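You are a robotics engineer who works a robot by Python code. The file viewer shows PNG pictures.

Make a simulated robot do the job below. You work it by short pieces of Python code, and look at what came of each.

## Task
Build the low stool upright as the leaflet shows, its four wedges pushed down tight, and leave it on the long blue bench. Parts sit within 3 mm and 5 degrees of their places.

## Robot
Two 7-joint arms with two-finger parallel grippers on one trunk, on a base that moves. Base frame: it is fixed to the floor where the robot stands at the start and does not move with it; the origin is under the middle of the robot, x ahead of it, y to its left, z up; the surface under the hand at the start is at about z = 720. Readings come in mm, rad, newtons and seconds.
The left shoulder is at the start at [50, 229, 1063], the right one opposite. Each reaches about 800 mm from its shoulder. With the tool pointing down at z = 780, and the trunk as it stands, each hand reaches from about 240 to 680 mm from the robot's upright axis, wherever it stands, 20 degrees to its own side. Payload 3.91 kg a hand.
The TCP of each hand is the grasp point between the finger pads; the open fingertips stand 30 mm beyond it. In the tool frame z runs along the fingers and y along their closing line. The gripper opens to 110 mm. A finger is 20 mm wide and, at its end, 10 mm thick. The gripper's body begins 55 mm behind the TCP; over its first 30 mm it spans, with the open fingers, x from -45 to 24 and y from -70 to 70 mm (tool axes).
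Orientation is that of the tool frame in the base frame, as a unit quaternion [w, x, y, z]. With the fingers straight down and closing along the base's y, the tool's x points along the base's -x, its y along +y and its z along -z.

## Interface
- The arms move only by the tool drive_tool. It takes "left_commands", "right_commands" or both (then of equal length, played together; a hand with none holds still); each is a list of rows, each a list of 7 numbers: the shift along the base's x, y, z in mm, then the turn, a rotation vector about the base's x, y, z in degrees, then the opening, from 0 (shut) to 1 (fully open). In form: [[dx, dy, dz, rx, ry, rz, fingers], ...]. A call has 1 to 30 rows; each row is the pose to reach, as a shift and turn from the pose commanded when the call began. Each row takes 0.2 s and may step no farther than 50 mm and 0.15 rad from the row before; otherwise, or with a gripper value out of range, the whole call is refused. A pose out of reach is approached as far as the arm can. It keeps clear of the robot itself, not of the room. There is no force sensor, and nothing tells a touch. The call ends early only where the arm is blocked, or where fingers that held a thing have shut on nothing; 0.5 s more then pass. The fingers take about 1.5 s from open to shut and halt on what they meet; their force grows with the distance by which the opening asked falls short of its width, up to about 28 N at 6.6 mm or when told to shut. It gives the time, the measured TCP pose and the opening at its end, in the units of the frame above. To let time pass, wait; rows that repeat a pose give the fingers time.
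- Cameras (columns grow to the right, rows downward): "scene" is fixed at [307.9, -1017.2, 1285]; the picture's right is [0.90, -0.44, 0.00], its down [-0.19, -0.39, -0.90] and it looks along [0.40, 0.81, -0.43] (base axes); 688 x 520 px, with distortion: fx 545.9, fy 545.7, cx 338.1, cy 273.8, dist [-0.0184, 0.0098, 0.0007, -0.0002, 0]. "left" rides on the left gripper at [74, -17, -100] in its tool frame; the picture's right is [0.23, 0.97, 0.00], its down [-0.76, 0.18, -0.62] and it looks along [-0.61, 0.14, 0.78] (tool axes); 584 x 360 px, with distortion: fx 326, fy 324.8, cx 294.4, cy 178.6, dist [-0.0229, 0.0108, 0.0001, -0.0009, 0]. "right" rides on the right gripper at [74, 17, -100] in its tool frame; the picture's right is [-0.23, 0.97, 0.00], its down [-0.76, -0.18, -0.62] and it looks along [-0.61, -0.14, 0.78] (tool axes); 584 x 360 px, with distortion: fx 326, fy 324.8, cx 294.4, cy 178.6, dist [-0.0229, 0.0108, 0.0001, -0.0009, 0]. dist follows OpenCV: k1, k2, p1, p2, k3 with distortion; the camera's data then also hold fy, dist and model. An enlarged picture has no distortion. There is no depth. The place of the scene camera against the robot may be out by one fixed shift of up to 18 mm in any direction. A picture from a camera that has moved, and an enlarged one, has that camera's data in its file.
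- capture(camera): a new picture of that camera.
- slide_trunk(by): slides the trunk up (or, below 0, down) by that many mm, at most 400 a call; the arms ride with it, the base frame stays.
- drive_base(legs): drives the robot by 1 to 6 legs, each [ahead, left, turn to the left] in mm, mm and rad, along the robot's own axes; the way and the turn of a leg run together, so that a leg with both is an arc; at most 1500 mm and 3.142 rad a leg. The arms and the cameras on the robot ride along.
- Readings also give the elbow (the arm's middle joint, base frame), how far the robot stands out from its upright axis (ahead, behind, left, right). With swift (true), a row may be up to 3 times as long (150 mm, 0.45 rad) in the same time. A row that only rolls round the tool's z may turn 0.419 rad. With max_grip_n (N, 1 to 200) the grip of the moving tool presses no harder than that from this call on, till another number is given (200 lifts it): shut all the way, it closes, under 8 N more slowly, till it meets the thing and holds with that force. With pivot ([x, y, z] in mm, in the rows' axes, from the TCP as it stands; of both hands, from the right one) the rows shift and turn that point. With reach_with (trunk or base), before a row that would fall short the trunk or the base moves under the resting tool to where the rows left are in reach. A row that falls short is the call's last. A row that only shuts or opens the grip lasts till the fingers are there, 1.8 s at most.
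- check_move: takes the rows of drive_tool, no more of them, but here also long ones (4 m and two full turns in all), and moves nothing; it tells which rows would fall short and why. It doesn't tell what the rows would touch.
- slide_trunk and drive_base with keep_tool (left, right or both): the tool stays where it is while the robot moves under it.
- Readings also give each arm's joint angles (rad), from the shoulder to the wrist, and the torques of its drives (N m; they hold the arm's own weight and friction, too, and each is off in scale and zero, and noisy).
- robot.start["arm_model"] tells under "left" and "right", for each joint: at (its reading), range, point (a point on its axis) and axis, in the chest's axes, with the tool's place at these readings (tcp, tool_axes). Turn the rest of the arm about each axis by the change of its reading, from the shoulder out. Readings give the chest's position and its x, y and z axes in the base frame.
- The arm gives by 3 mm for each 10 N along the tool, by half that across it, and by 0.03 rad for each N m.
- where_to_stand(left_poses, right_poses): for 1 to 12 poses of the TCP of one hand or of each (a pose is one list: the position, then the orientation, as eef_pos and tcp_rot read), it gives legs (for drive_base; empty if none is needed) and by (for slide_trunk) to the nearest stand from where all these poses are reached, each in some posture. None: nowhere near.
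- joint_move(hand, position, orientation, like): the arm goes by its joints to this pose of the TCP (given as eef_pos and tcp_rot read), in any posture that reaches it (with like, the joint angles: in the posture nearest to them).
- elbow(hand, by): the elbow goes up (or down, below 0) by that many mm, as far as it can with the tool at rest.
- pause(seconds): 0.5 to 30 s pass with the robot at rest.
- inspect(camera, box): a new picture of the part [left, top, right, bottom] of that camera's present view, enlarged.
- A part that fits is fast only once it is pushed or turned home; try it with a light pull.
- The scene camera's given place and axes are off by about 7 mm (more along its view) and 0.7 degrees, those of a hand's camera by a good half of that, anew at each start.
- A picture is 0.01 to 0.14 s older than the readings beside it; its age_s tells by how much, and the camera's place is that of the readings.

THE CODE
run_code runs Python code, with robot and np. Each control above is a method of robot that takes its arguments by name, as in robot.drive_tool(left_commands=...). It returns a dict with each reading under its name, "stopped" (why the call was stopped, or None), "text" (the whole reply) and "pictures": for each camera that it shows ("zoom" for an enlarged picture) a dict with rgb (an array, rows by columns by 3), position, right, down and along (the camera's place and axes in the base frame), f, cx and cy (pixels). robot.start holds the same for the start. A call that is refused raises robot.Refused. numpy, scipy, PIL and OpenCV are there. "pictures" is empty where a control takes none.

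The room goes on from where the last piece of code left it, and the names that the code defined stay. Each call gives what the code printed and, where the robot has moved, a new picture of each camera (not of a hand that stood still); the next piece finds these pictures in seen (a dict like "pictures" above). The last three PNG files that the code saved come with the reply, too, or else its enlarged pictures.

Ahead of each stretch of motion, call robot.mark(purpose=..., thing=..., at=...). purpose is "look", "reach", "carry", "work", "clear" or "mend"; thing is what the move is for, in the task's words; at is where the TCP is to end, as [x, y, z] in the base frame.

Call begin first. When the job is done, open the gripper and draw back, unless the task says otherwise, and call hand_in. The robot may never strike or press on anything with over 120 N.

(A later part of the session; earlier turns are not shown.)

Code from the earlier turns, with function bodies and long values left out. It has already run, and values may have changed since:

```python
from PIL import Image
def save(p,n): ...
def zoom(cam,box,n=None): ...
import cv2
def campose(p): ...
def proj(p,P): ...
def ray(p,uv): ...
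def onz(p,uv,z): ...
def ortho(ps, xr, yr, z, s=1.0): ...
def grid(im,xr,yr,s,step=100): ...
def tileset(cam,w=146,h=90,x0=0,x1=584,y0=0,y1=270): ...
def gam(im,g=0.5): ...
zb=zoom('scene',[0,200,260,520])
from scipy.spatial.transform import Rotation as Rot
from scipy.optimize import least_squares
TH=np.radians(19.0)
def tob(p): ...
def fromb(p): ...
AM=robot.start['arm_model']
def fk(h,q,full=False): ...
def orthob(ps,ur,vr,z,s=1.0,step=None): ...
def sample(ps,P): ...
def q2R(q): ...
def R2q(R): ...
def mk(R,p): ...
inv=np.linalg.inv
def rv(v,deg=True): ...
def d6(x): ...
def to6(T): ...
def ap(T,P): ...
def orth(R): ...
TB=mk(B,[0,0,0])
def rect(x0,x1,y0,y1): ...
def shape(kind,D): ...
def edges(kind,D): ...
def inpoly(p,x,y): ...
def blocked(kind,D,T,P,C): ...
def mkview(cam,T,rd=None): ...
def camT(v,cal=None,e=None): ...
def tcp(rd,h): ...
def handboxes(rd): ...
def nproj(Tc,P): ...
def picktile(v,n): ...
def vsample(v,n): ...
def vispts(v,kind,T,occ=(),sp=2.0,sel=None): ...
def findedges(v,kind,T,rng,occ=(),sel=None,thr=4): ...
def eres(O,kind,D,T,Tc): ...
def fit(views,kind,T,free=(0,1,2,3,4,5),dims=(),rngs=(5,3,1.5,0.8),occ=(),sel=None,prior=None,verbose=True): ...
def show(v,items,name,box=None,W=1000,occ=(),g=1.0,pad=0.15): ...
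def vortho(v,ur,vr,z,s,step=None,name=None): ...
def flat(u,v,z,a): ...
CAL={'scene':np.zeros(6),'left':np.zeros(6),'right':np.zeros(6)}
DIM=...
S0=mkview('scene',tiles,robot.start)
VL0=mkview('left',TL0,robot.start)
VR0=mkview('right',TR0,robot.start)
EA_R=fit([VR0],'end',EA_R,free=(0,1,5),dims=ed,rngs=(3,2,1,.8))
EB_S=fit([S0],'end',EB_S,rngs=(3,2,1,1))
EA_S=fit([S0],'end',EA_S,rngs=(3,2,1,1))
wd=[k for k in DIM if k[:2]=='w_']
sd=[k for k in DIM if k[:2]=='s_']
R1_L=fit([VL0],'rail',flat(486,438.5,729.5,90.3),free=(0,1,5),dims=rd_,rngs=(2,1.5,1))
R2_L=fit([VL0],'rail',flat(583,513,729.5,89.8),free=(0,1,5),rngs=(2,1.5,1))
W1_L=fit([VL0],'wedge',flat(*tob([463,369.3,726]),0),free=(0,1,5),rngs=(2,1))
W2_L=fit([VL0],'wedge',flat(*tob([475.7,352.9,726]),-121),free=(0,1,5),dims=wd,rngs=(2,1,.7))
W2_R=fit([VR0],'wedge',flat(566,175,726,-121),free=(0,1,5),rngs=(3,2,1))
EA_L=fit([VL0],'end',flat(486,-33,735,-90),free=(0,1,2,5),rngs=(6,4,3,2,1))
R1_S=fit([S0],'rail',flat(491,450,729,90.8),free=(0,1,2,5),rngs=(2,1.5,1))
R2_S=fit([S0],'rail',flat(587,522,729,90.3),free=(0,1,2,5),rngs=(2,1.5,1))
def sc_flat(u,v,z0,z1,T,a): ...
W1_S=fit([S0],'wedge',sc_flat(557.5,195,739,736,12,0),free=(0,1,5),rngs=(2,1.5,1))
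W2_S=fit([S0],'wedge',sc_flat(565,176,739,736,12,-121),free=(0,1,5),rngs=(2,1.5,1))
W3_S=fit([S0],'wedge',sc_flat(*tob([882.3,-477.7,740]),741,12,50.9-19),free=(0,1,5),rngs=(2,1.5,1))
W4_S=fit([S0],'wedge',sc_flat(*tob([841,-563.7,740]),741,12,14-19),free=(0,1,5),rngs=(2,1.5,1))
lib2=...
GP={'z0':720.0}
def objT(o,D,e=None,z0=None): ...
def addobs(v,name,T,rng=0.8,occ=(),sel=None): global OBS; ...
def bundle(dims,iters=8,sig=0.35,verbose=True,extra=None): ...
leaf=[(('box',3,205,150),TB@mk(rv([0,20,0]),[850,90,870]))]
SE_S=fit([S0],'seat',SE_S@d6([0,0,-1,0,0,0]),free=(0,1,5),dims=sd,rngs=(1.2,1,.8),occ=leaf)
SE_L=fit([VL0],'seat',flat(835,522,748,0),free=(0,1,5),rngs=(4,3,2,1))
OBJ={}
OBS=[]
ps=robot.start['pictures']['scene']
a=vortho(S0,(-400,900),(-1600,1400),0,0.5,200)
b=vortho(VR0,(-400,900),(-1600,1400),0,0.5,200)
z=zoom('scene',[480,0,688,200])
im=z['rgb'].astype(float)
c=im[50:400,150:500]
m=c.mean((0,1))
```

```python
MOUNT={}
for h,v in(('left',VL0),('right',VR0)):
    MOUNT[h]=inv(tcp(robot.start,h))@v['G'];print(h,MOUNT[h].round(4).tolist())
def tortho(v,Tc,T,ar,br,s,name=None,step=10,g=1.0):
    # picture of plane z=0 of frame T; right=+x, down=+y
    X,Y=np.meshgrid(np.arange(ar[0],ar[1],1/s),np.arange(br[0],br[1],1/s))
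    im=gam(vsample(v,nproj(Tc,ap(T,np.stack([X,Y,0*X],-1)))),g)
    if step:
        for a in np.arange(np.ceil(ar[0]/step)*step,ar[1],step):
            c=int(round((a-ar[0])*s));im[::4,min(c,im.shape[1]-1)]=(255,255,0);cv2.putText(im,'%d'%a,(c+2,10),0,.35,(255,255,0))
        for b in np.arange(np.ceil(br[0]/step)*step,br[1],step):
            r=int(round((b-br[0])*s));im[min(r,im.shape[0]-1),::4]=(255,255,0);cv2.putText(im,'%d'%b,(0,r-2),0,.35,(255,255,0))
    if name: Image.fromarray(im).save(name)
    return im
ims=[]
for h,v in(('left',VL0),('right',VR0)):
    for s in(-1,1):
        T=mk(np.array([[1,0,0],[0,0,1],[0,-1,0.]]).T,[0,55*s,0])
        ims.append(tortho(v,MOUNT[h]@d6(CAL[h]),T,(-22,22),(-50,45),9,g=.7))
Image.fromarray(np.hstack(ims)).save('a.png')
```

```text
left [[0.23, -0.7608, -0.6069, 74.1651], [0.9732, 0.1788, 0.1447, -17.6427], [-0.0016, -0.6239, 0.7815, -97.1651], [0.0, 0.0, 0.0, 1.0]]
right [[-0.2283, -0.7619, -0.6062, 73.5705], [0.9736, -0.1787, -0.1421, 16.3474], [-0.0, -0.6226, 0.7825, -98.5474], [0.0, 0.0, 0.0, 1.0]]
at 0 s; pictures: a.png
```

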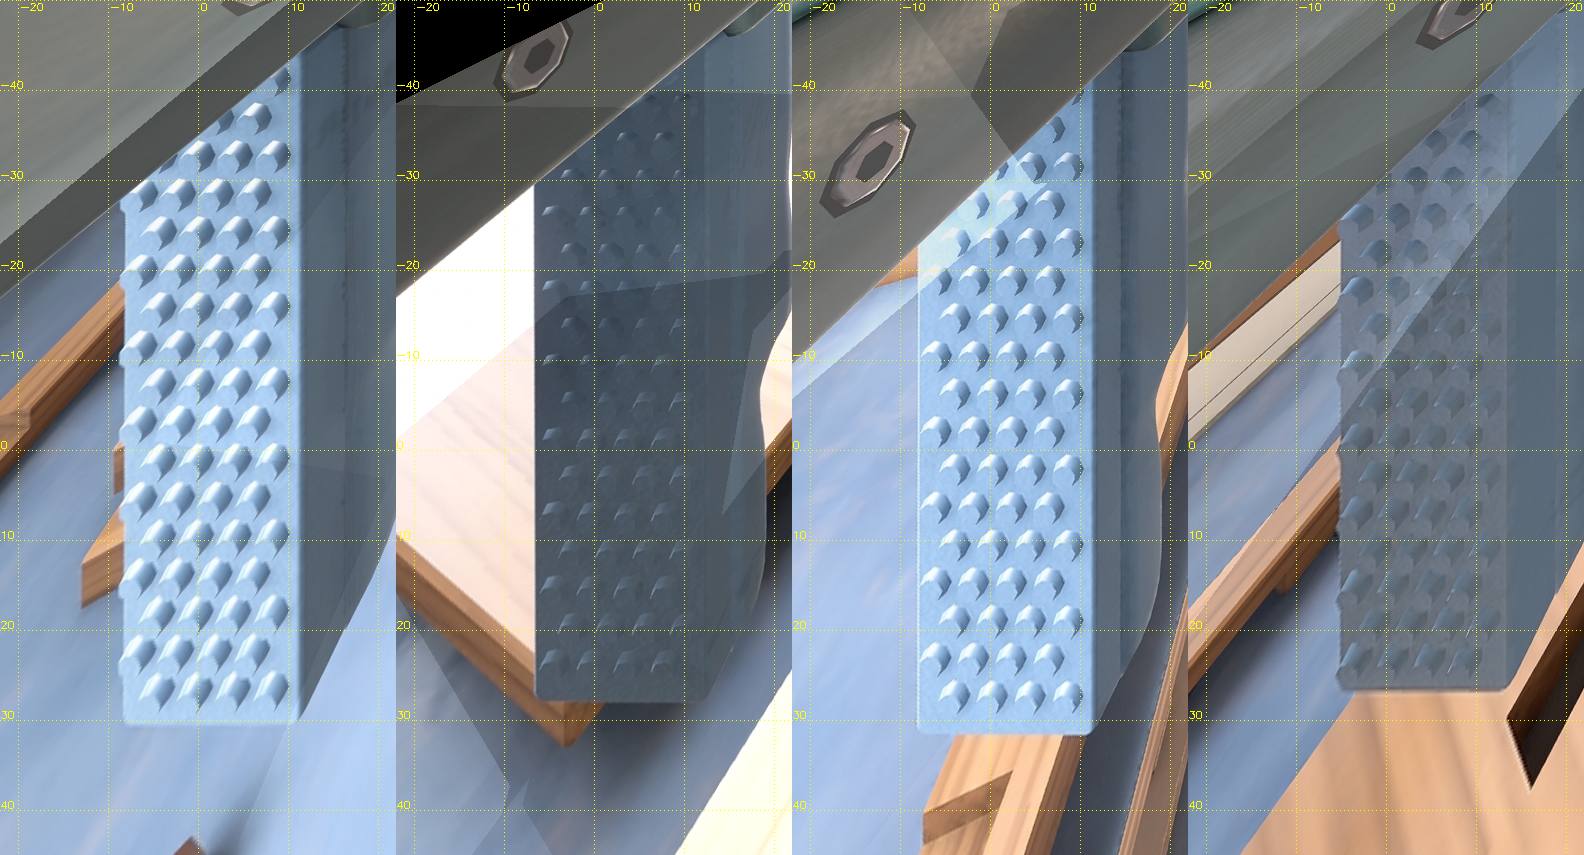

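```python
PADOBS={}
for h,pts in(('left',[(1.55,-55,30.6),(2.9,55,28.0)]),('right',[(1.7,-55,31.5),(4.25,55,26.6)])):
    PADOBS[h]=nproj(MOUNT[h]@d6(CAL[h]),np.array(pts))
GP.update(pd=0.7,pz=30.0)
lib2=lib2.replace("GP={'z0':720.0}\n","").replace("    add('z0',GP['z0'],4,720)\n","    add('z0',GP['z0'],4,720);add('pd',GP['pd'],.3,.7);add('pz',GP['pz'],1,30)\n").replace("        for co,val,s in (extra or []):","""        for h in PADOBS:
            def rp(x):
                w=55+x[idx['pd'][0]];z=x[idx['pz'][0]]
                return (nproj(MOUNT[h]@d6(x[idx[h]]),np.array([[0,-w,z],[0,w,z]]))-PADOBS[h]).ravel()*140/0.25
            J=list(idx[h])+list(idx['pd'])+list(idx['pz']);r=rp(x);A=[]
            for j in J:
                y=x.copy();y[j]+=1e-3;A.append((rp(y)-r)/1e-3)
            A=np.array(A).T;H[np.ix_(J,J)]+=A.T@A;g[J]+=A.T@r
        for co,val,s in (extra or []):""")
exec(lib2)
bundle(list(DIM),iters=5)
lib3='''
def axes(x,z):
    z=np.array(z,float);z/=np.linalg.norm(z);x=np.array(x,float);x-=z*(x@z);x/=np.linalg.norm(x);return np.c_[x,np.cross(z,x),z]
def PB(p,x,z): return TB@mk(axes(x,z),p)
def chestT(u,v,a,z=1063): return TB@mk(rv([0,0,a]),[u,v,z])
def interp(A,Bm,s):
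    r=Rot.from_matrix(Bm[:3,:3]@A[:3,:3].T).as_rotvec()
    return mk(Rot.from_rotvec(r*s).as_matrix()@A[:3,:3],A[:3,3]*(1-s)+Bm[:3,3]*s)
def ikstep(h,q,T,n=6,k=0.15):
    rg=np.array(AM[h]['range']);mid=rg.mean(1);hr=(rg[:,1]-rg[:,0])/2
    for i in range(n):
        P,R,pts,ax=fk(h,q,True);e=np.r_[(T[:3,3]-P)/300,Rot.from_matrix(T[:3,:3]@R.T).as_rotvec()]
        J=np.vstack([np.cross(ax,P-pts).T/300,ax.T]);Jp=J.T@inv(J@J.T+1e-4*np.eye(6))
        g=-((q-mid)/hr)**7/hr
        q=np.clip(q+Jp@e+(np.eye(7)-Jp@J)@g*(k if i<n-2 else 0),rg[:,0],rg[:,1])
    P,R=fk(h,q);return q,np.linalg.norm(P-T[:3,3])+np.degrees(np.linalg.norm(Rot.from_matrix(T[:3,:3]@R.T).as_rotvec()))
def sim(h,q,Ts,Ch,label='',v=True):
    q=np.array(q,float);rg=np.array(AM[h]['range'])
    for T in Ts:
        A=mk(orth(fk(h,q)[1]),fk(h,q)[0]);T=inv(Ch)@T;mm=999;em=0;tr=0
        for s in np.linspace(0,1,16)[1:]:
            q2,e=ikstep(h,q,interp(A,T,s));tr+=np.abs(q2-q).sum();q=q2;em=max(em,e);m=np.degrees(np.minimum(q-rg[:,0],rg[:,1]-q))
            if m.min()<mm: mm=m.min();jm=m.argmin()+1
        if v: print(label,h,np.degrees(q).round(),'margin',round(mm),'j',jm,'err',round(em,1),'travel',round(np.degrees(tr)),'elbow',tob(ap(Ch,fk(h,q,True)[2][3])).round())
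    return q
'''
exec(lib3)
u_,v_,z_=np.eye(3)
qL=AM['left']['at'];qR=AM['right']['at']
C1=chestT(120,-700,-45);C2=chestT(110,430,0)
q=sim('left',qL,[PB([842,-730,900],-v_,-z_),PB([842,-730,752],-v_,-z_),PB([800,-730,900],-v_,-z_)],C1,'EB')
qL2=sim('left',q,[PB([555,690,850],-u_,-v_),PB([555,690,798],-u_,-v_)],C2,'hold')
for sg in(1,-1):
    q=qR
    if sg<0: q=sim('right',q,[PB([583,400,950],u_,-z_)],C2,'via')
    q=sim('right',q,[PB([583,511,850],sg*v_,-z_),PB([583,511,752],sg*v_,-z_),PB([600,540,860],sg*v_,-z_),PB([487,437,752],sg*v_,-z_),PB([510,540,860],sg*v_,-z_),PB([568,-34,752],sg*v_,-z_),PB([568,0,860],sg*v_,-z_),PB([555,300,850],-sg*u_,v_),PB([555,390,798],-sg*u_,v_)],C2,'cam%+dv'%sg)
```

```text
[('s', 'EA', 0.07), ('s', 'EB', 0.06), ('s', 'R1', 0.08), ('s', 'R2', 0.08), ('s', 'W1', 0.06), ('s', 'W2', 0.06), ('s', 'W3', 0.06), ('s', 'W4', 0.06), ('s', 'SE', 0.19), ('l', 'EA', 0.04), ('l', 'R1', 0.06), ('l', 'R2', 0.04), ('l', 'W1', 0.03), ('l', 'W2', 0.04), ('l', 'SE', 0.11), ('r', 'EA', 0.06), ('r', 'W2', 0.02)]
scene [ 3.23 11.91  1.72  0.15 -0.05  0.38] [2.89 1.71 3.66 0.03 0.09 0.05]
left [-1.86  1.02  5.68 -0.07  0.19 -0.11] [0.32 0.64 0.98 0.12 0.1  0.09]
right [ 0.19  2.14 -6.58  0.05  0.14  0.14] [0.5  0.67 1.04 0.14 0.15 0.1 ]
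z0 719.2940794203691 [1.63]
{'e_w': 89.71, 'e_a': 54.12, 'e_b': 29.96, 'e_h': 26.04, 'e_H': 130.52, 'e_t1': 35.04, 'e_t2': 65.13, 'e_th': 148.93, 'e_m1': 29.92, 'e_m2': 60.22, 'e_z1': 55.07, 'e_z2': 75.33, 'e_T': 19.91, 'r_L': 183.88, 'r_s': 120.36, 'r_w': 21.69, 'r_t': 15.14, 'r_h1': 138.48, 'r_h2': 157.33, 'r_hw': 6.28, 'r_T': 19.97, 's_L': 169.36, 's_w': 102.26, 's_x1': 120.4, 's_x2': 141.1, 's_y1': 35.06, 's_y2': 64.11, 's_T': 19.63, 'w_L': 69.3, 'w_t': 10.99, 'w_h': 20.66, 'w_T': 12.0}
EA [491.35 -35.37 729.44  -0.    -0.   -90.24] [0.82 0.87 1.64 0.1 ]
EB [ 766.33 -728.08  729.56   -0.     -0.    -93.05] [2.98 2.36 1.85 0.11]
R1 [489.14 435.99 729.28   0.     0.    90.65] [0.87 0.91 0.1 ]
R2 [585.29 510.12 729.28   0.     0.    89.9 ] [1.12 1.15 0.1 ]
W1 [561.63 197.9  725.29   0.     0.     0.09] [0.94 0.51 0.25]
W2 [ 568.54  178.56  725.29   -0.     -0.   -120.79] [0.6  0.9  0.19]
W3 [ 674.14 -743.22  725.29    0.      0.     31.08] [1.85 3.09 0.27]
W4 [ 607.04 -810.83  725.29    0.      0.     -5.51] [2.16 3.07 0.26]
SE [835.83 523.52 743.56   0.     0.     0.21] [1.9  1.46 1.61 0.14]
EB left [-56. 135.  24.  60. 132. -71. 129.] margin 10 j 1 err 0.0 travel 298 elbow [ 608. -561. 1173.]
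EB left [-66. 139.  18.  57. 144. -53. 123.] margin 0 j 1 err 85.9 travel 74 elbow [ 617. -593. 1143.]
EB left [-49. 130.  24.  75. 125. -69. 139.] margin 1 j 1 err 0.0 travel 101 elbow [ 599. -528. 1185.]
hold left [-66. 115.  53.  80. 164. -74. -37.] margin 0 j 5 err 160.7 travel 474 elbow [ 296.  934. 1111.]
hold left [-66. 117.  51.  77. 164. -74. -43.] margin 0 j 1 err 211.6 travel 14 elbow [ 305.  929. 1114.]
cam+1v right [  96.   -3. -103.   69.  -80.   80.  -19.] margin 9 j 6 err 0.0 travel 181 elbow [ 467.  238. 1090.]
cam+1v right [  83.   -5. -104.   64.  -90.   75.  -20.] margin 18 j 2 err 0.0 travel 37 elbow [ 464.  246. 1021.]
cam+1v right [ 92. -10. -96.  57. -85.  86. -24.] margin 13 j 2 err 0.0 travel 49 elbow [ 462.  274. 1070.]
cam+1v right [  85.   13. -106.  100.  -99.   74.   -1.] margin 15 j 2 err 0.0 travel 133 elbow [ 465.  150. 1029.]
cam+1v right [ 94.  -4. -96.  82. -85.  84.  -4.] margin 19 j 2 err 0.0 travel 82 elbow [ 467.  244. 1080.]
cam+1v right [  84.   69. -104.   82.  -89.   70.  -76.] margin 26 j 2 err 0.0 travel 247 elbow [ 289.  -81. 1045.]
cam+1v right [ 93.  71. -96.  91. -89.  87. -70.] margin 28 j 6 err 0.0 travel 55 elbow [ 280.  -85. 1066.]
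cam+1v right [  24.   41.  -32.   90.  -44.   67. -172.] margin 0 j 7 err 5.6 travel 482 elbow [274.   4. 852.]
cam+1v right [  17.   16.  -18.   85.  -72.   74. -172.] margin 0 j 7 err 0.9 travel 91 elbow [265. 123. 781.]
via right [ 114.   15. -109.   86.  -66.   81.   65.] margin 8 j 6 err 0.0 travel 273 elbow [ 441.  138. 1181.]
cam-1v right [ 103.   -6. -114.   69.  -68.   72.  159.] margin 13 j 7 err 0.0 travel 158 elbow [ 460.  250. 1125.]
cam-1v right [  88.   -6. -112.   64.  -82.   70.  159.] margin 12 j 7 err 0.0 travel 42 elbow [ 466.  254. 1044.]
cam-1v right [  94.  -10. -100.   57.  -80.   83.  156.] margin 13 j 7 err 0.0 travel 49 elbow [ 461.  275. 1083.]
cam-1v right [  84.   13. -106.  100.  -99.   74.  172.] margin 0 j 7 err 7.4 travel 135 elbow [ 464.  150. 1027.]
cam-1v right [ 89.  -4. -92.  82. -90.  88. 172.] margin 0 j 7 err 3.8 travel 78 elbow [ 468.  242. 1059.]
cam-1v right [  81.   69. -100.   82.  -91.   71.  104.] margin 0 j 7 err 0.0 travel 241 elbow [ 287.  -81. 1038.]
cam-1v right [ 90.  71. -93.  91. -90.  88. 110.] margin 27 j 6 err 0.0 travel 53 elbow [ 280.  -86. 1063.]
cam-1v right [ 48.  55. -71.  90. -13.  56. -19.] margin 33 j 6 err 0.0 travel 407 elbow [310. -41. 938.]
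cam-1v right [ 45.  41. -74.  85. -17.  48. -22.] margin 54 j 4 err 0.0 travel 40 elbow [340.  13. 893.]
at 0 s; pictures: none, as the robot has not moved
```

```python
C,vv=ray(zb,[[187,372],[199,485]])
r=least_squares(lambda x:np.r_[C+vv[0]*x[3]-[x[0],x[1],x[2]],C+vv[1]*x[4]-[x[0],-x[1],x[2]]],[200,100,400,1400,1200]);print(r.x,r.fun)
C1=chestT(125,-680,-48);C2=chestT(110,430,0)
q0=np.radians([80,50,95,60,90,80,-100])
q=sim('left',q0,[PB([835,-732,900],v_,-z_)],C1,'EB',v=False)
q=sim('left',q,[PB([835,-732,900],v_,-z_),PB([844,-732,752],v_,-z_),PB([800,-730,900],v_,-z_)],C1,'EB')
qL2=sim('left',q,[PB([555,690,850],u_,-v_),PB([555,690,798],u_,-v_)],C2,'hold')
q=sim('left',qL2,[PB([555,780,830],u_,-v_),PB([500,550,1000],u_,-z_),PB([600,690,880],v_,-z_),PB([510,690,850],v_,-z_),PB([500,550,1000],u_,-z_),PB([600,385,850],-v_,-z_),PB([510,385,850],-v_,-z_)],C2,'Q')
print(robot.where_to_stand(left_poses=[list(PB([844,-732,752],v_,-z_)[:3,3])+R2q(PB([844,-732,752],v_,-z_)[:3,:3])])['text'])
zoom('scene',[560,300,688,520],'a.png');zoom('right',[0,200,100,360],'b.png');
```

```text
[ 216.55  111.35  418.38 1425.83 1256.96] [-0.02 -0.    0.    0.02 -0.   -0.  ]
EB left [ 99.  -2. 100.  66.  78.  85.  76.] margin 20 j 2 err 0.0 travel 21 elbow [ 540. -787. 1110.]
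EB left [ 85.   3. 107.  57.  85.  73.  78.] margin 21 j 2 err 0.0 travel 58 elbow [ 558. -770. 1028.]
EB left [102.  -9. 102.  78.  76.  83.  71.] margin 14 j 2 err 0.0 travel 81 elbow [ 511. -808. 1122.]
hold left [ 99.  12. 147.  78.  84. 115. -73.] margin 0 j 3 err 39.9 travel 385 elbow [ 461.  732. 1094.]
hold left [ 89.  11. 147.  69.  89. 115. -73.] margin 0 j 3 err 40.4 travel 25 elbow [ 462.  730. 1041.]
Q left [ 90.  25. 147.  57.  80. 115. -66.] margin 0 j 3 err 64.0 travel 44 elbow [ 435.  802. 1047.]
Q left [166. -23. 147. 120.  51.  66. -28.] margin 0 j 2 err 176.5 travel 350 elbow [ 248.  548. 1340.]
Q left [129. -23. 147.  95.  50.  55.  51.] margin 0 j 2 err 26.8 travel 163 elbow [ 395.  548. 1232.]
Q left [135. -23. 147. 118.  62.  45.  35.] margin 0 j 2 err 54.2 travel 67 elbow [ 377.  548. 1255.]
Q left [166. -23. 147. 120.  50.  66. -28.] margin 0 j 2 err 177.0 travel 132 elbow [ 247.  548. 1340.]
Q left [ 142.  -23.  147.  109.   66.   49. -102.] margin 0 j 2 err 386.1 travel 142 elbow [ 353.  548. 1279.]
Q left [ 159.  -23.  147.  141.   92.   44. -118.] margin 0 j 2 err 429.4 travel 97 elbow [ 277.  548. 1328.]
legs: [[375.0, -600.0, 0.0], [0.0, 0.0, -0.524]]
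by: -100.0
at 0 s; pictures: scene, a.png, b.png
```

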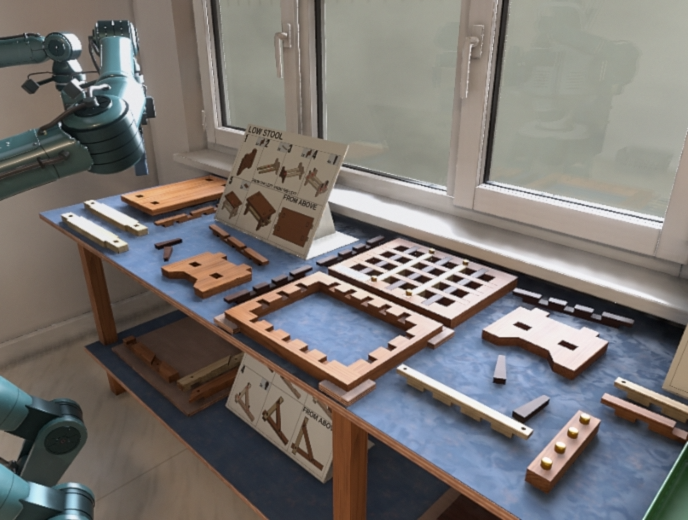

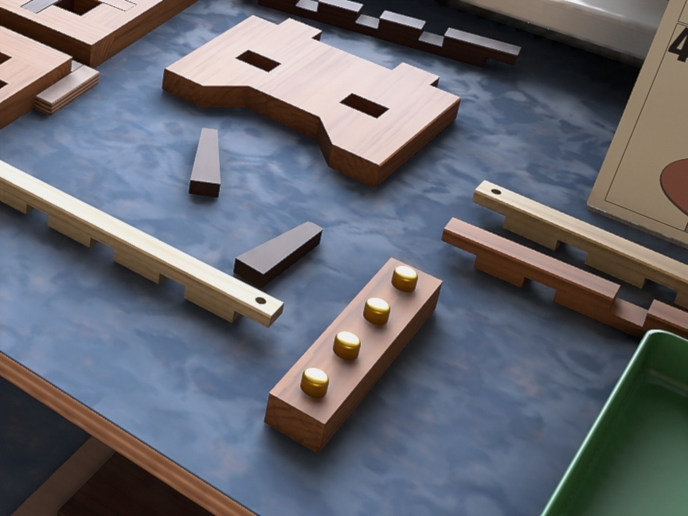

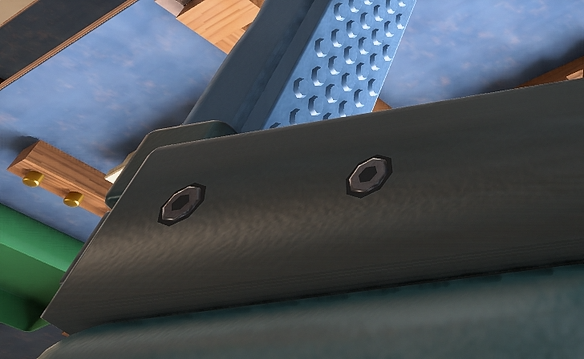

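```python
for q0,sg in(([80,50,-95,60,-90,80,100],1),([80,50,-95,60,90,-80,100],-1)):
    q=sim('left',np.radians(q0),[PB([835,-732,900],sg*v_,-z_)],C1,'EB',v=False)
    q=sim('left',q,[PB([835,-732,900],sg*v_,-z_),PB([844,-732,752],sg*v_,-z_),PB([800,-730,900],sg*v_,-z_)],C1,'EB')
    qL2=sim('left',q,[PB([555,690,850],sg*u_,-v_),PB([555,690,798],sg*u_,-v_)],C2,'hold')
    q=sim('left',qL2,[PB([555,780,830],sg*u_,-v_),PB([500,550,1000],sg*u_,-z_),PB([600,690,880],v_,-z_),PB([510,690,850],v_,-z_),PB([500,550,1000],sg*u_,-z_),PB([600,385,850],-v_,-z_),PB([510,385,850],-v_,-z_)],C2,'Q')
```

```text
EB left [ 98.  62. -98.  66. -86.  91. 142.] margin 23 j 6 err 0.0 travel 10 elbow [ 634. -509. 1084.]
EB left [ 80.  57. -99.  57. -85.  73. 138.] margin 25 j 6 err 0.0 travel 57 elbow [ 636. -533. 1028.]
EB left [ 97.  67. -95.  78. -88.  92. 149.] margin 23 j 6 err 0.0 travel 85 elbow [ 628. -483. 1078.]
hold left [ 61.  64. -89.  78.  -0.  77. -28.] margin 27 j 7 err 0.0 travel 504 elbow [293. 930. 990.]
hold left [ 54.  59. -87.  69.  -2.  80. -33.] margin 35 j 6 err 0.0 travel 31 elbow [304. 914. 961.]
Q left [ 56.  62. -84.  58.  -3.  95. -29.] margin 20 j 6 err 0.0 travel 41 elbow [295. 924. 974.]
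Q left [112.  38. -92. 111. -70.  95.  74.] margin 20 j 6 err 0.0 travel 408 elbow [ 400.  832. 1159.]
Q left [ 105.   49. -109.   95.  -81.   81.  134.] margin 22 j 6 err 0.0 travel 137 elbow [ 372.  881. 1112.]
Q left [ 100.   61. -107.  117.  -89.   81.  145.] margin 27 j 4 err 0.0 travel 61 elbow [ 324.  922. 1087.]
Q left [114.  37. -94. 111. -68.  93.  73.] margin 22 j 6 err 0.0 travel 163 elbow [ 397.  831. 1167.]
Q left [  94.    2. -101.   71.  -82.   81.  -22.] margin 23 j 6 err 0.0 travel 222 elbow [ 470.  653. 1083.]
Q left [  97.    7. -101.   94.  -84.   79.   -4.] margin 26 j 2 err 0.0 travel 52 elbow [ 468.  678. 1095.]
EB left [ 97.  62. -96.  66.  93. -92. 142.] margin 22 j 6 err 0.0 travel 9 elbow [ 634. -509. 1081.]
EB left [ 79.  57. -96.  57.  94. -74. 138.] margin 25 j 6 err 0.0 travel 57 elbow [ 635. -532. 1025.]
EB left [ 95.  67. -92.  78.  91. -93. 149.] margin 22 j 6 err 0.0 travel 84 elbow [ 628. -483. 1075.]
hold left [ 35.  60. -50.  78. 161. -79. -15.] margin 0 j 5 err 28.6 travel 546 elbow [268. 919. 932.]
hold left [ 22.  45. -24.  69. 140. -89. -10.] margin 5 j 5 err 0.0 travel 98 elbow [261. 872. 860.]
Q left [  26.   47.  -16.   57.  138. -104.   -7.] margin 11 j 6 err 0.0 travel 48 elbow [271. 883. 879.]
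Q left [  92.   35.  -68.  111.  100. -111.   79.] margin 4 j 6 err 0.0 travel 410 elbow [ 425.  820. 1080.]
Q left [ 94.  51. -94.  95.  92. -89. -46.] margin 7 j 6 err 0.0 travel 219 elbow [ 372.  886. 1075.]
Q left [ 93.  62. -98. 117.  89. -85. -35.] margin 26 j 6 err 0.0 travel 57 elbow [ 323.  924. 1069.]
Q left [116.  37. -96. 111. 112. -92.  73.] margin 23 j 6 err 0.0 travel 198 elbow [ 394.  831. 1173.]
Q left [ 100.    1. -109.   71.  106.  -76.  157.] margin 15 j 7 err 0.0 travel 211 elbow [ 467.  646. 1109.]
Q left [ 105.    5. -111.   94.  105.  -70.  172.] margin 0 j 7 err 2.1 travel 60 elbow [ 462.  665. 1137.]
at 0 s; pictures: none, as the robot has not moved
```

```python
lib4='''
def upd(r,pr=True):
    global RD
    RD=r
    if pr:
        x,y,a=r['robot x, y, heading']
        print('t',r['time'],'stopped',r['stopped'],'base',tob([x,y,0])[:2],round(np.degrees(a-TH),1),'chest z',r['chest position'][2],'out',r['stands out'])
        for h in('left','right'):
            T=inv(TB)@tcp(r,h)
            print(' ',h,T[:3,3],'x',T[:3,0].round(3).tolist(),'z',T[:3,2].round(3).tolist(),'w',r[h+'_grip_width'],'q',np.degrees(r[h+'_joint angles']).round(),'tq',r[h+'_joint torques'],'elb',tob(r[h+'_elbow']).round())
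    return r
def leg(p0,p1):
    th=np.radians(p1[2]-p0[2]);d=(rv([0,0,-p0[2]])@[p1[0]-p0[0],p1[1]-p0[1],0])[:2]
    if abs(th)>1e-4:
        s=np.sin(th)/th;c=(1-np.cos(th))/th;d=np.linalg.solve([[s,-c],[c,s]],d)
    return [float(d[0]),float(d[1]),float(th)]
def basenow():
    x,y,a=RD['robot x, y, heading'];return [*tob([x,y,0])[:2],np.degrees(a-TH)]
def ride(h,p): return (chestT(*p)@inv(chestT(*basenow()))@tcp(RD,h))
def drive(*ps,**k):
    P=[basenow()]+list(ps);return upd(robot.drive_base(legs=[leg(a,b) for a,b in zip(P,P[1:])],**k))
def mark(purpose,thing,T): robot.mark(purpose=purpose,thing=thing,at=[round(float(a),1) for a in T[:3,3]])
GRIP={'left':1.0,'right':1.0}
def dense(T0,Ts,vs,w,sm):
    P=[T0[:3,3]];Q=[Rot.from_matrix(T0[:3,:3]).as_quat()];A=T0
    for T,v in zip(Ts,vs):
        L=max(np.linalg.norm(T[:3,3]-A[:3,3])/v,np.linalg.norm(Rot.from_matrix(T[:3,:3]@A[:3,:3].T).as_rotvec())/w,0.05)
        for s in np.linspace(0,1,int(np.ceil(L*20))+1)[1:]:
            X=interp(A,T,s);q=Rot.from_matrix(X[:3,:3]).as_quat();P.append(X[:3,3]);Q.append(q if q@Q[-1]>0 else -q)
        A=T
    X=np.c_[P,Q];k=max(1,int(sm*20));X=np.r_[np.repeat(X[:1],k-1,0),X,np.repeat(X[-1:],k-1,0)]
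    return np.array([np.convolve(c,np.ones(k)/k,'valid') for c in X.T]).T
def mkrows(left=None,right=None,v=45,w=0.14,sm=1.5,gl=None,gr=None,gspan=(0,0.7),T0=None):
    D={};g={'left':gl,'right':gr};T0=T0 or {}
    for h,Ts in(('left',left),('right',right)):
        if Ts is None: continue
        vv=v[h] if isinstance(v,dict) else v
        D[h]=dense(T0.get(h,tcp(RD,h)),Ts,np.broadcast_to(vv,len(Ts)),w,sm)
    n=max(int(np.ceil((len(X)-1)/20)) for X in D.values());out={}
    for h,X in D.items():
        A=T0.get(h,tcp(RD,h));rows=[]
        for i in range(1,n+1):
            x=X[int(round(i/n*(len(X)-1)))];s=np.clip((i/n-gspan[0])/(gspan[1]-gspan[0]),0,1)
            gg=GRIP[h] if g[h] is None else GRIP[h]*(1-s)+g[h]/110*s
            rows.append((mk(Rot.from_quat(x[3:]).as_matrix(),x[:3]),float(gg)))
        out[h]=(A,rows)
    return out,n
def torows(A,rows): return [[*map(float,T[:3,3]-A[:3,3]),*map(float,np.degrees(Rot.from_matrix(T[:3,:3]@A[:3,:3].T).as_rotvec())),g] for T,g in rows]
def move(left=None,right=None,dry=False,force=False,kw={},**k):
    out,n=mkrows(left,right,**k);st=int(np.ceil(n/30))
    c=robot.check_move(**{h+'_commands':torows(A,rows[::-1][::st][::-1]) for h,(A,rows) in out.items()})['text']
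    print(n,'rows;',c)
    if dry or (not c.startswith('every row') and not force): return None
    m=int(np.ceil(n/st))
    for i in range(0,n,m):
        r=robot.drive_tool(**{h+'_commands':torows(A if i==0 else rows[i-1][0],rows[i:i+m]) for h,(A,rows) in out.items()},**kw)
        for h,(A,rows) in out.items(): GRIP[h]=rows[i:i+m][-1][1]
        if r['stopped']: print(r['text'][:400]);break
    return upd(r)
def grip(h,mm,**kw):
    GRIP[h]=mm/110;return upd(robot.drive_tool(**{h+'_commands':[[0,0,0,0,0,0,mm/110]]},**kw))
def sh(T,d): return mk(T[:3,:3],T[:3,3]+fromb(d))
def scenetiles(Ps,pad=8):
    uv=nproj(S0['G']@d6(CAL['scene']),np.array(Ps))*545.9+[338.1,273.8];lo=np.maximum(uv.min(0)-pad,0);hi=np.minimum(uv.max(0)+pad,[688,520]);T=[]
    w,h=116,87
    def st(a,b,s,M):
        n=int(np.ceil(max(b-a-s,0)/(s-10)))+1
        return [int(np.clip(x,0,M-s)) for x in (np.linspace(a,b-s,n) if n>1 else [(a+b-s)/2])]
    for y in st(lo[1],hi[1],h,520):
        for x in st(lo[0],hi[0],w,688): T.append(zoom('scene',[x,y,x+w,y+h]))
    return T
def look(hands=('left','right'),scene=None):
    sib={}
    for h in('left','right'):
        sib[h]=mkview(h,tileset(h,y1=260) if h in hands else [zoom(h,[0,0,584,360])],RD)
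    if scene is not None:
        sib['scene']=mkview('scene',scenetiles(np.concatenate([ap(T,edges(k,DIM).reshape(-1,3)) for k,T in scene])),RD)
    for v in sib.values(): v['sib']=sib
    return sib
def items(ns): return [(OBJ[n]['kind'],OBJ[n]['T']) for n in ns.split()]
FULL=[-.92,-.57,.92,.35]
'''
exec(lib4)
RD=robot.start
mark('reach','first end of the stool',ride('left',(30,-400,-48)))
drive((30,-400,-48));
```

```text
t 3.5 stopped None base [  31.85 -397.1 ] -47.9 chest z 1064.1 out [459.0, 295.0, 587.0, 295.0]
  left [ 554.76 -377.69 1026.  ] x [-0.668, 0.744, 0.0] z [0.0, 0.0, -1.0] w 109.8 q [  5. 111.  10. 113. 116. -95.  25.] tq [6.73, 6.06, 4.91, -3.99, -0.04, -0.03, -0.02] elb [ 452.  -98. 1180.]
  right [ 337.37 -676.7  1048.5 ] x [-0.668, 0.744, 0.0] z [0.0, 0.0, -1.0] w 110.0 q [102.   3. -72.  81. -81. 110. -99.] tq [10.63, -0.01, 5.09, -1.14, 0.0, -0.08, -0.09] elb [  93. -815. 1129.]
at 4 s; pictures: scene, right, left
```

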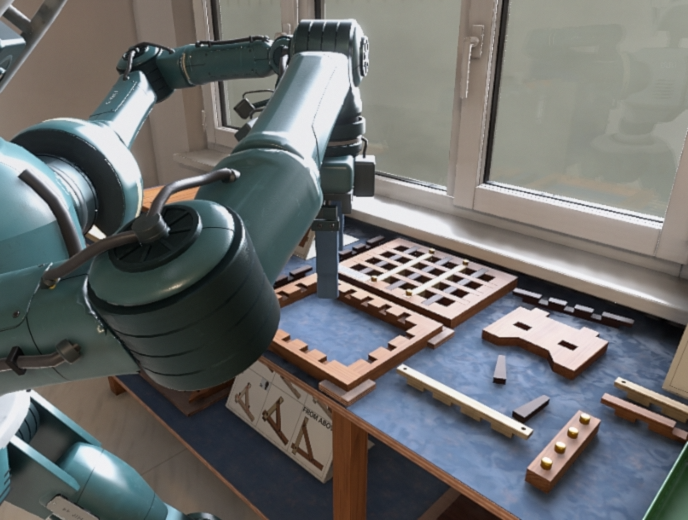

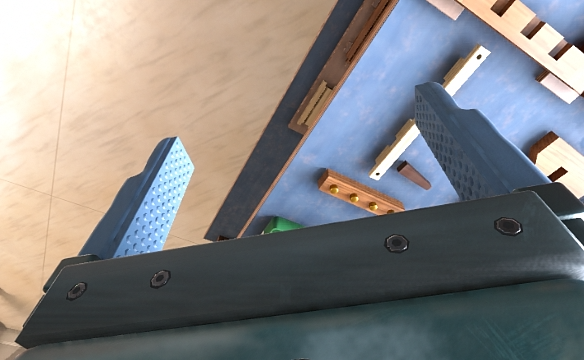

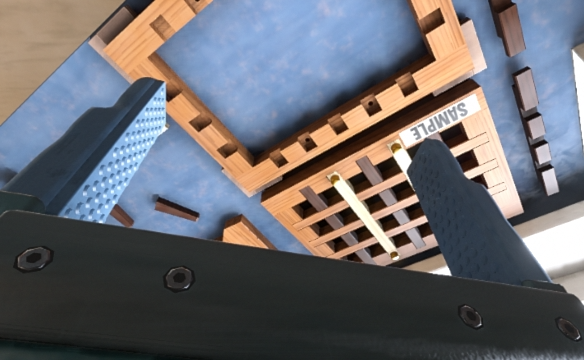

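```python
K1=look()
MS={'left':[MOUNT['left']],'right':[MOUNT['right']]}
def mnt(K):
    for h in('left','right'):
        M=inv(tcp(K[h]['rd'],h))@K[h]['G'];MS[h].append(M);print(h,M[:3,3],to6(inv(MOUNT[h])@M)[3:])
mnt(K1)
def use(v,n,free=(0,1,5),rngs=(3,2,1),occ=()):
    T=fit([v],OBJ[n]['kind'],OBJ[n]['T'],free=free,rngs=rngs,occ=occ,prior=[10,10,10,3,3,3],verbose=False)
    addobs(v,n,T,0.8,occ);print(v['cam'],n,'shift',to6(inv(OBJ[n]['T'])@T));return T
for h,n in(('left','EB'),('left','W3'),('left','W4'),('right','W4'),('right','EB')): use(K1[h],n)
a=show(K1['left'],items('EB W3 W4'),None,box=FULL,W=1400);b=show(K1['right'],items('EB W3 W4'),None,box=FULL,W=1400)
Image.fromarray(np.vstack([a,b])).save('a.png')
T=tcp(RD,'right');vs=mkview('scene',scenetiles(ap(T,[[x,y,z] for x in(-90,110) for y in(-80,80) for z in(-200,40)])),RD)
Tp=T@mk(np.array([[-1,0,0],[0,0,1],[0,1,0.]]).T,[0,-70,0])
tortho(vs,camT(vs),Tp,(-110,90),(-230,45),4,'b.png',step=20,g=.7);
```

```text
left [ 73.45 -15.44 -98.8 ] [ 0.07 -0.19  0.05]
right [ 72.9   15.88 -98.8 ] [ 0.01 -0.01 -0.02]
left EB shift [ 0.  0.  0.  0.  0. -0.]
left W3 shift [-0.  0.  0.  0.  0. -0.]
left W4 shift [0. 0. 0. 0. 0. 0.]
right W4 shift [-2.48  0.02  0.    0.    0.   -0.16]
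right EB shift [-0.28 -3.26  0.    0.    0.   -0.13]
at 4 s; pictures: a.png, b.png
```

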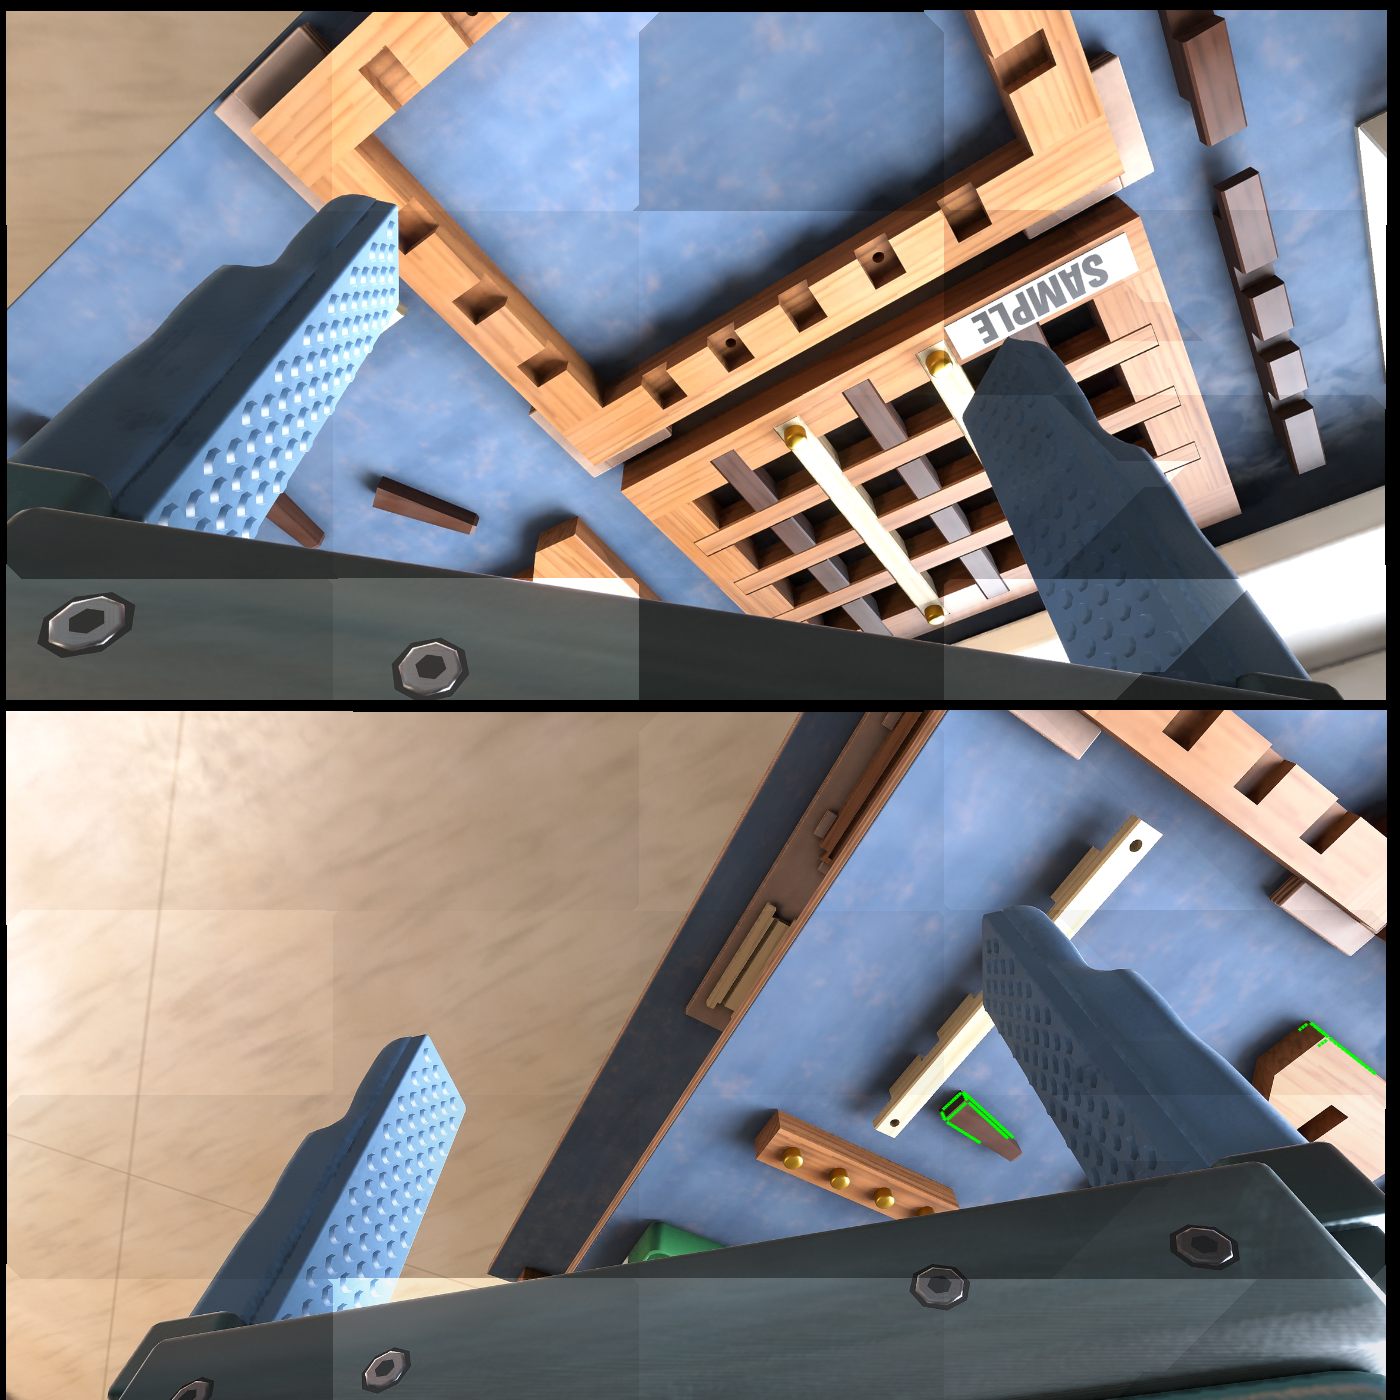

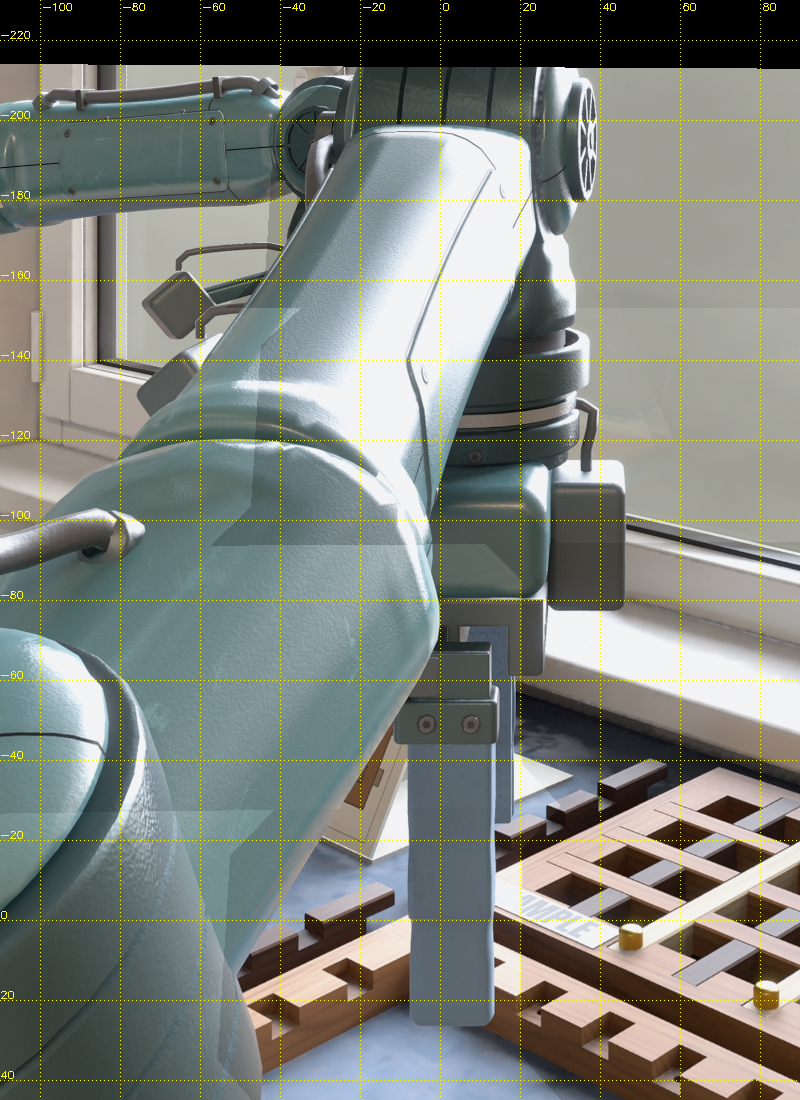

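```python
def handboxes(rd):
    O=[]
    if rd is None: return O
    for h in('left','right'):
        T=tcp(rd,h);w=rd[h+'_grip_width']/2
        for s in(1,-1):
            O.append((('box',11.5,6.5,18),T@mk(np.eye(3),[0,s*(w+5.5),14])))
            O.append((('box',12,9,30),T@mk(np.eye(3),[0,s*(w+8),-27])))
        O.append((('box',35,70,36),T@mk(np.eye(3),[-11,0,-96])))
    return O
for h,n in(('left','EB'),('left','W3'),('left','W4'),('right','W4'),('right','EB')): use(K1[h],n)
def endgrip(TE,sg,up=0):
    # tool above the flat end; sg=+1: tool y toward the end's top
    return TE@mk(axes([-sg,0,0],[0,0,-1]),[0,78.2,22.5+up])
Tpre=endgrip(OBJ['EB']['T'],1,130);print(inv(TB)@Tpre)
mark('reach','first end of the stool',endgrip(OBJ['EB']['T'],1))
drive((128,-675,-48))
try:
    upd(robot.joint_move(hand='left',position=list(map(float,Tpre[:3,3])),orientation=list(map(float,R2q(Tpre[:3,:3]))),like=list(map(float,np.radians([90,60,-90,66,-88,92,140])))))
except robot.Refused as e: print(e)
```

```text
left EB shift [-0.86  0.25  0.    0.    0.   -0.26]
left W3 shift [ 0.13  0.19  0.    0.    0.   -0.01]
left W4 shift [-0.04 -0.08  0.    0.    0.    0.35]
right W4 shift [-2.48  0.01  0.    0.    0.   -0.1 ]
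right EB shift [-0.29 -3.31  0.    0.    0.   -0.17]
[[   0.05    1.      0.    844.41]
 [   1.     -0.05    0.   -732.24]
 [   0.      0.     -1.    882.06]
 [   0.      0.      0.      1.  ]]
t 5.6 stopped None base [ 119.72 -677.28] -48.3 chest z 1062.5 out [459.0, 295.0, 587.0, 295.0]
  left [ 647.08 -655.69 1027.5 ] x [-0.667, 0.745, 0.0] z [0.0, 0.0, -1.0] w 109.8 q [  5. 111.  10. 113. 116. -95.  25.] tq [6.64, 6.18, 4.98, -3.46, -0.14, -0.02, 0.0] elb [ 544. -378. 1180.]
  right [ 430.07 -954.52 1049.5 ] x [-0.667, 0.745, 0.0] z [0.0, 0.0, -1.0] w 110.0 q [102.   3. -72.  81. -81. 110. -99.] tq [10.5, 0.67, 5.08, -1.12, -0.09, -0.14, -0.08] elb [  186. -1091.  1133.]
t 10.7 stopped None base [ 119.94 -677.88] -48.3 chest z 1063.1 out [582.0, 295.0, 565.0, 295.0]
  left [ 845.72 -732.13  882.2 ] x [0.053, 0.999, -0.001] z [-0.004, -0.001, -1.0] w 109.8 q [ 89.  59. -87.  60. -91.  92. 136.] tq [14.96, -0.67, 5.08, -0.91, -0.02, 0.04, -0.07] elb [ 632. -519. 1065.]
  right [ 430.24 -956.17 1048.7 ] x [-0.667, 0.745, 0.0] z [0.0, 0.0, -1.0] w 110.0 q [102.   3. -72.  81. -81. 110. -98.] tq [10.58, 1.16, 5.07, -1.42, -0.04, -0.11, -0.06] elb [  186. -1091.  1133.]
at 11 s; pictures: scene, right, left
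```

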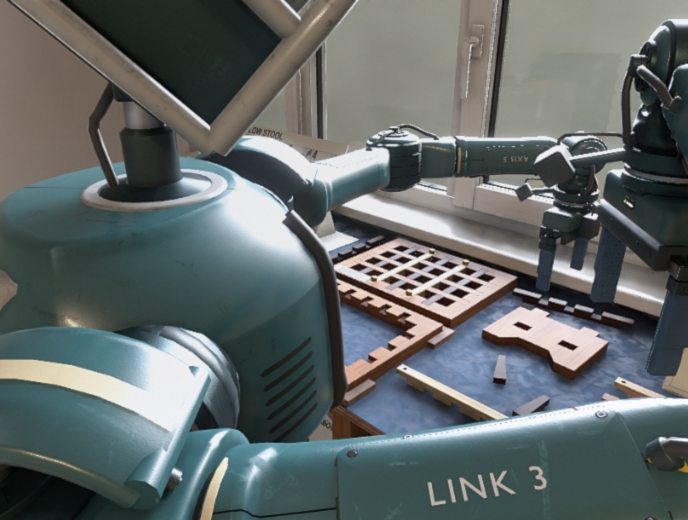

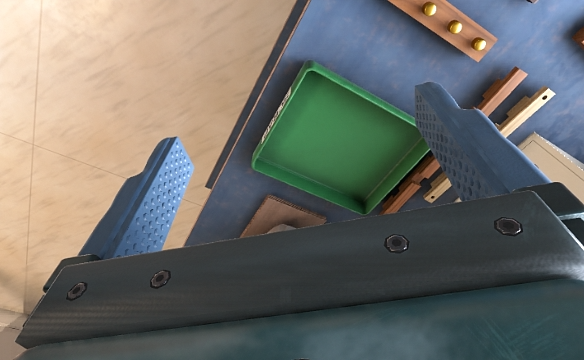

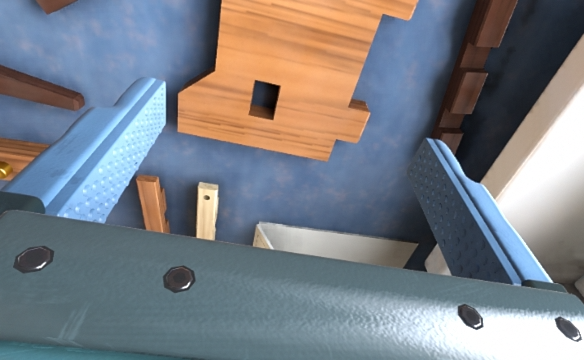

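```python
K2=look(('left',));mnt(K2)
T=use(K2['left'],'EB',free=range(6));use(K2['left'],'W4')
def inhand(v,T): return MOUNT[v['cam']]@d6(CAL[v['cam']])@inv(camT(v))@T
print('grip rel',to6(endgrip(inhand(K2['left'],T),1)))
lib2=lib2.replace("[.35,.35,.35,.07,.07,.07]","[.7,.7,.7,.08,.08,.08]");exec(lib2)
NOM=[({'e_m1':1,'e_m2':1},90,.1),({'e_t1':1,'e_t2':1},100,.1)]
bundle(list(DIM),iters=5,extra=NOM)
T=use(K2['left'],'EB',free=range(6))
print('grip rel',to6(endgrip(inhand(K2['left'],T),1)))
show(K2['left'],items('EB W3 W4'),'a.png',box=FULL,W=1400)
def fkw(rd,h):
    P,R=fk(h,rd[h+'_joint angles']);Ch=mk(orth(np.array(rd['chest axes']).T),rd['chest position']);return Ch@mk(orth(R),P)
for K in(K1,K2):
    for h in('left','right'):
        rd=K[h]['rd'];print(h,tob(tcp(rd,h)[:3,3]),tob(fkw(rd,h)[:3,3]),tob((K[h]['G']@inv(MOUNT[h]))[:3,3]),K[h]['e'])
```

```text
left [ 75.01 -17.57 -98.58] [-0.07 -0.07  0.05]
right [ 74.95  17.7  -98.8 ] [-0.01  0.   -0.08]
left EB shift [-2.05 -1.31  1.28 -0.03  0.01 -0.15]
left W4 shift [-0.77  0.66  0.    0.    0.   -0.16]
grip rel [  1.25  -1.96 130.43  -0.22   0.14   0.05]
[('s', 'EA', 0.07), ('s', 'EB', 0.08), ('s', 'R1', 0.08), ('s', 'R2', 0.08), ('s', 'W1', 0.05), ('s', 'W2', 0.05), ('s', 'W3', 0.06), ('s', 'W4', 0.04), ('s', 'SE', 0.19), ('l', 'EA', 0.04), ('l', 'R1', 0.06), ('l', 'R2', 0.04), ('l', 'W1', 0.02), ('l', 'W2', 0.03), ('l', 'SE', 0.11), ('r', 'EA', 0.06), ('r', 'W2', 0.01), ('l', 'EB', 0.05), ('l', 'W3', 0.05), ('l', 'W4', 0.04), ('r', 'W4', 0.03), ('r', 'EB', 0.04), ('l', 'EB', 0.06), ('l', 'W4', 0.04)]
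scene [ 1.1  11.1   3.45  0.15 -0.01  0.41] [1.1  1.2  0.99 0.03 0.05 0.03]
left [-1.78  1.03  5.78 -0.05  0.16 -0.11] [0.28 0.61 0.98 0.09 0.08 0.06]
right [-0.21  2.22 -6.59  0.09  0.27  0.23] [0.37 0.64 1.02 0.1  0.1  0.08]
z0 720.5302312882635 [1.16]
{'e_w': 89.54, 'e_a': 54.07, 'e_b': 29.91, 'e_h': 26.0, 'e_H': 130.31, 'e_t1': 35.0, 'e_t2': 65.02, 'e_th': 148.6, 'e_m1': 29.86, 'e_m2': 60.13, 'e_z1': 54.94, 'e_z2': 75.27, 'e_T': 19.89, 'r_L': 183.57, 'r_s': 120.15, 'r_w': 21.65, 'r_t': 15.11, 'r_h1': 138.24, 'r_h2': 157.06, 'r_hw': 6.26, 'r_T': 19.95, 's_L': 169.01, 's_w': 102.08, 's_x1': 120.16, 's_x2': 140.82, 's_y1': 35.01, 's_y2': 64.0, 's_T': 19.6, 'w_L': 69.15, 'w_t': 10.95, 'w_h': 20.63, 'w_T': 11.95}
EA [490.95 -34.79 730.59  -0.    -0.   -90.29] [0.56 0.61 1.16 0.06]
EB [ 765.07 -726.24  730.46   -0.     -0.    -93.15] [0.68 0.63 1.17 0.07]
R1 [489.12 435.72 730.5    0.     0.    90.6 ] [0.78 0.9  0.06]
R2 [585.16 509.63 730.5    0.     0.    89.85] [0.86 0.98 0.06]
W1 [561.29 197.99 726.51   0.     0.     0.07] [0.76 0.63 0.22]
W2 [ 568.16  178.68  726.51   -0.     -0.   -120.83] [0.62 0.75 0.16]
W3 [ 672.62 -741.56  726.51    0.      0.     31.07] [0.58 0.7  0.22]
W4 [ 605.62 -808.97  726.51    0.      0.     -5.57] [0.64 0.68 0.17]
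SE [835.18 522.73 744.78   0.     0.     0.16] [1.17 1.07 1.17 0.11]
left EB shift [-0.1   0.03  0.1  -0.03  0.04 -0.04]
grip rel [  1.42  -1.93 130.09  -0.23   0.16   0.06]
left [ 554.76 -377.69 1026.  ] [ 556.19 -377.74 1027.  ] [ 556.54 -377.01 1027.54] [-0.04 -0.28 -0.32  0.03 -0.02 -0.03]
right [ 337.37 -676.7  1048.5 ] [ 338.77 -677.03 1050.29] [ 337.44 -677.51 1048.74] [0.68 0.   0.16 0.01 0.06 0.03]
left [ 845.72 -732.13  882.2 ] [ 845.64 -732.83  881.43] [ 845.71 -731.44  883.72] [-0.15 -0.13  0.68 -0.    0.01 -0.01]
right [ 430.24 -956.17 1048.7 ] [ 430.33 -955.63 1049.25] [ 430.35 -954.24 1048.96] [0. 0. 0. 0. 0. 0.]
at 11 s; pictures: a.png
```

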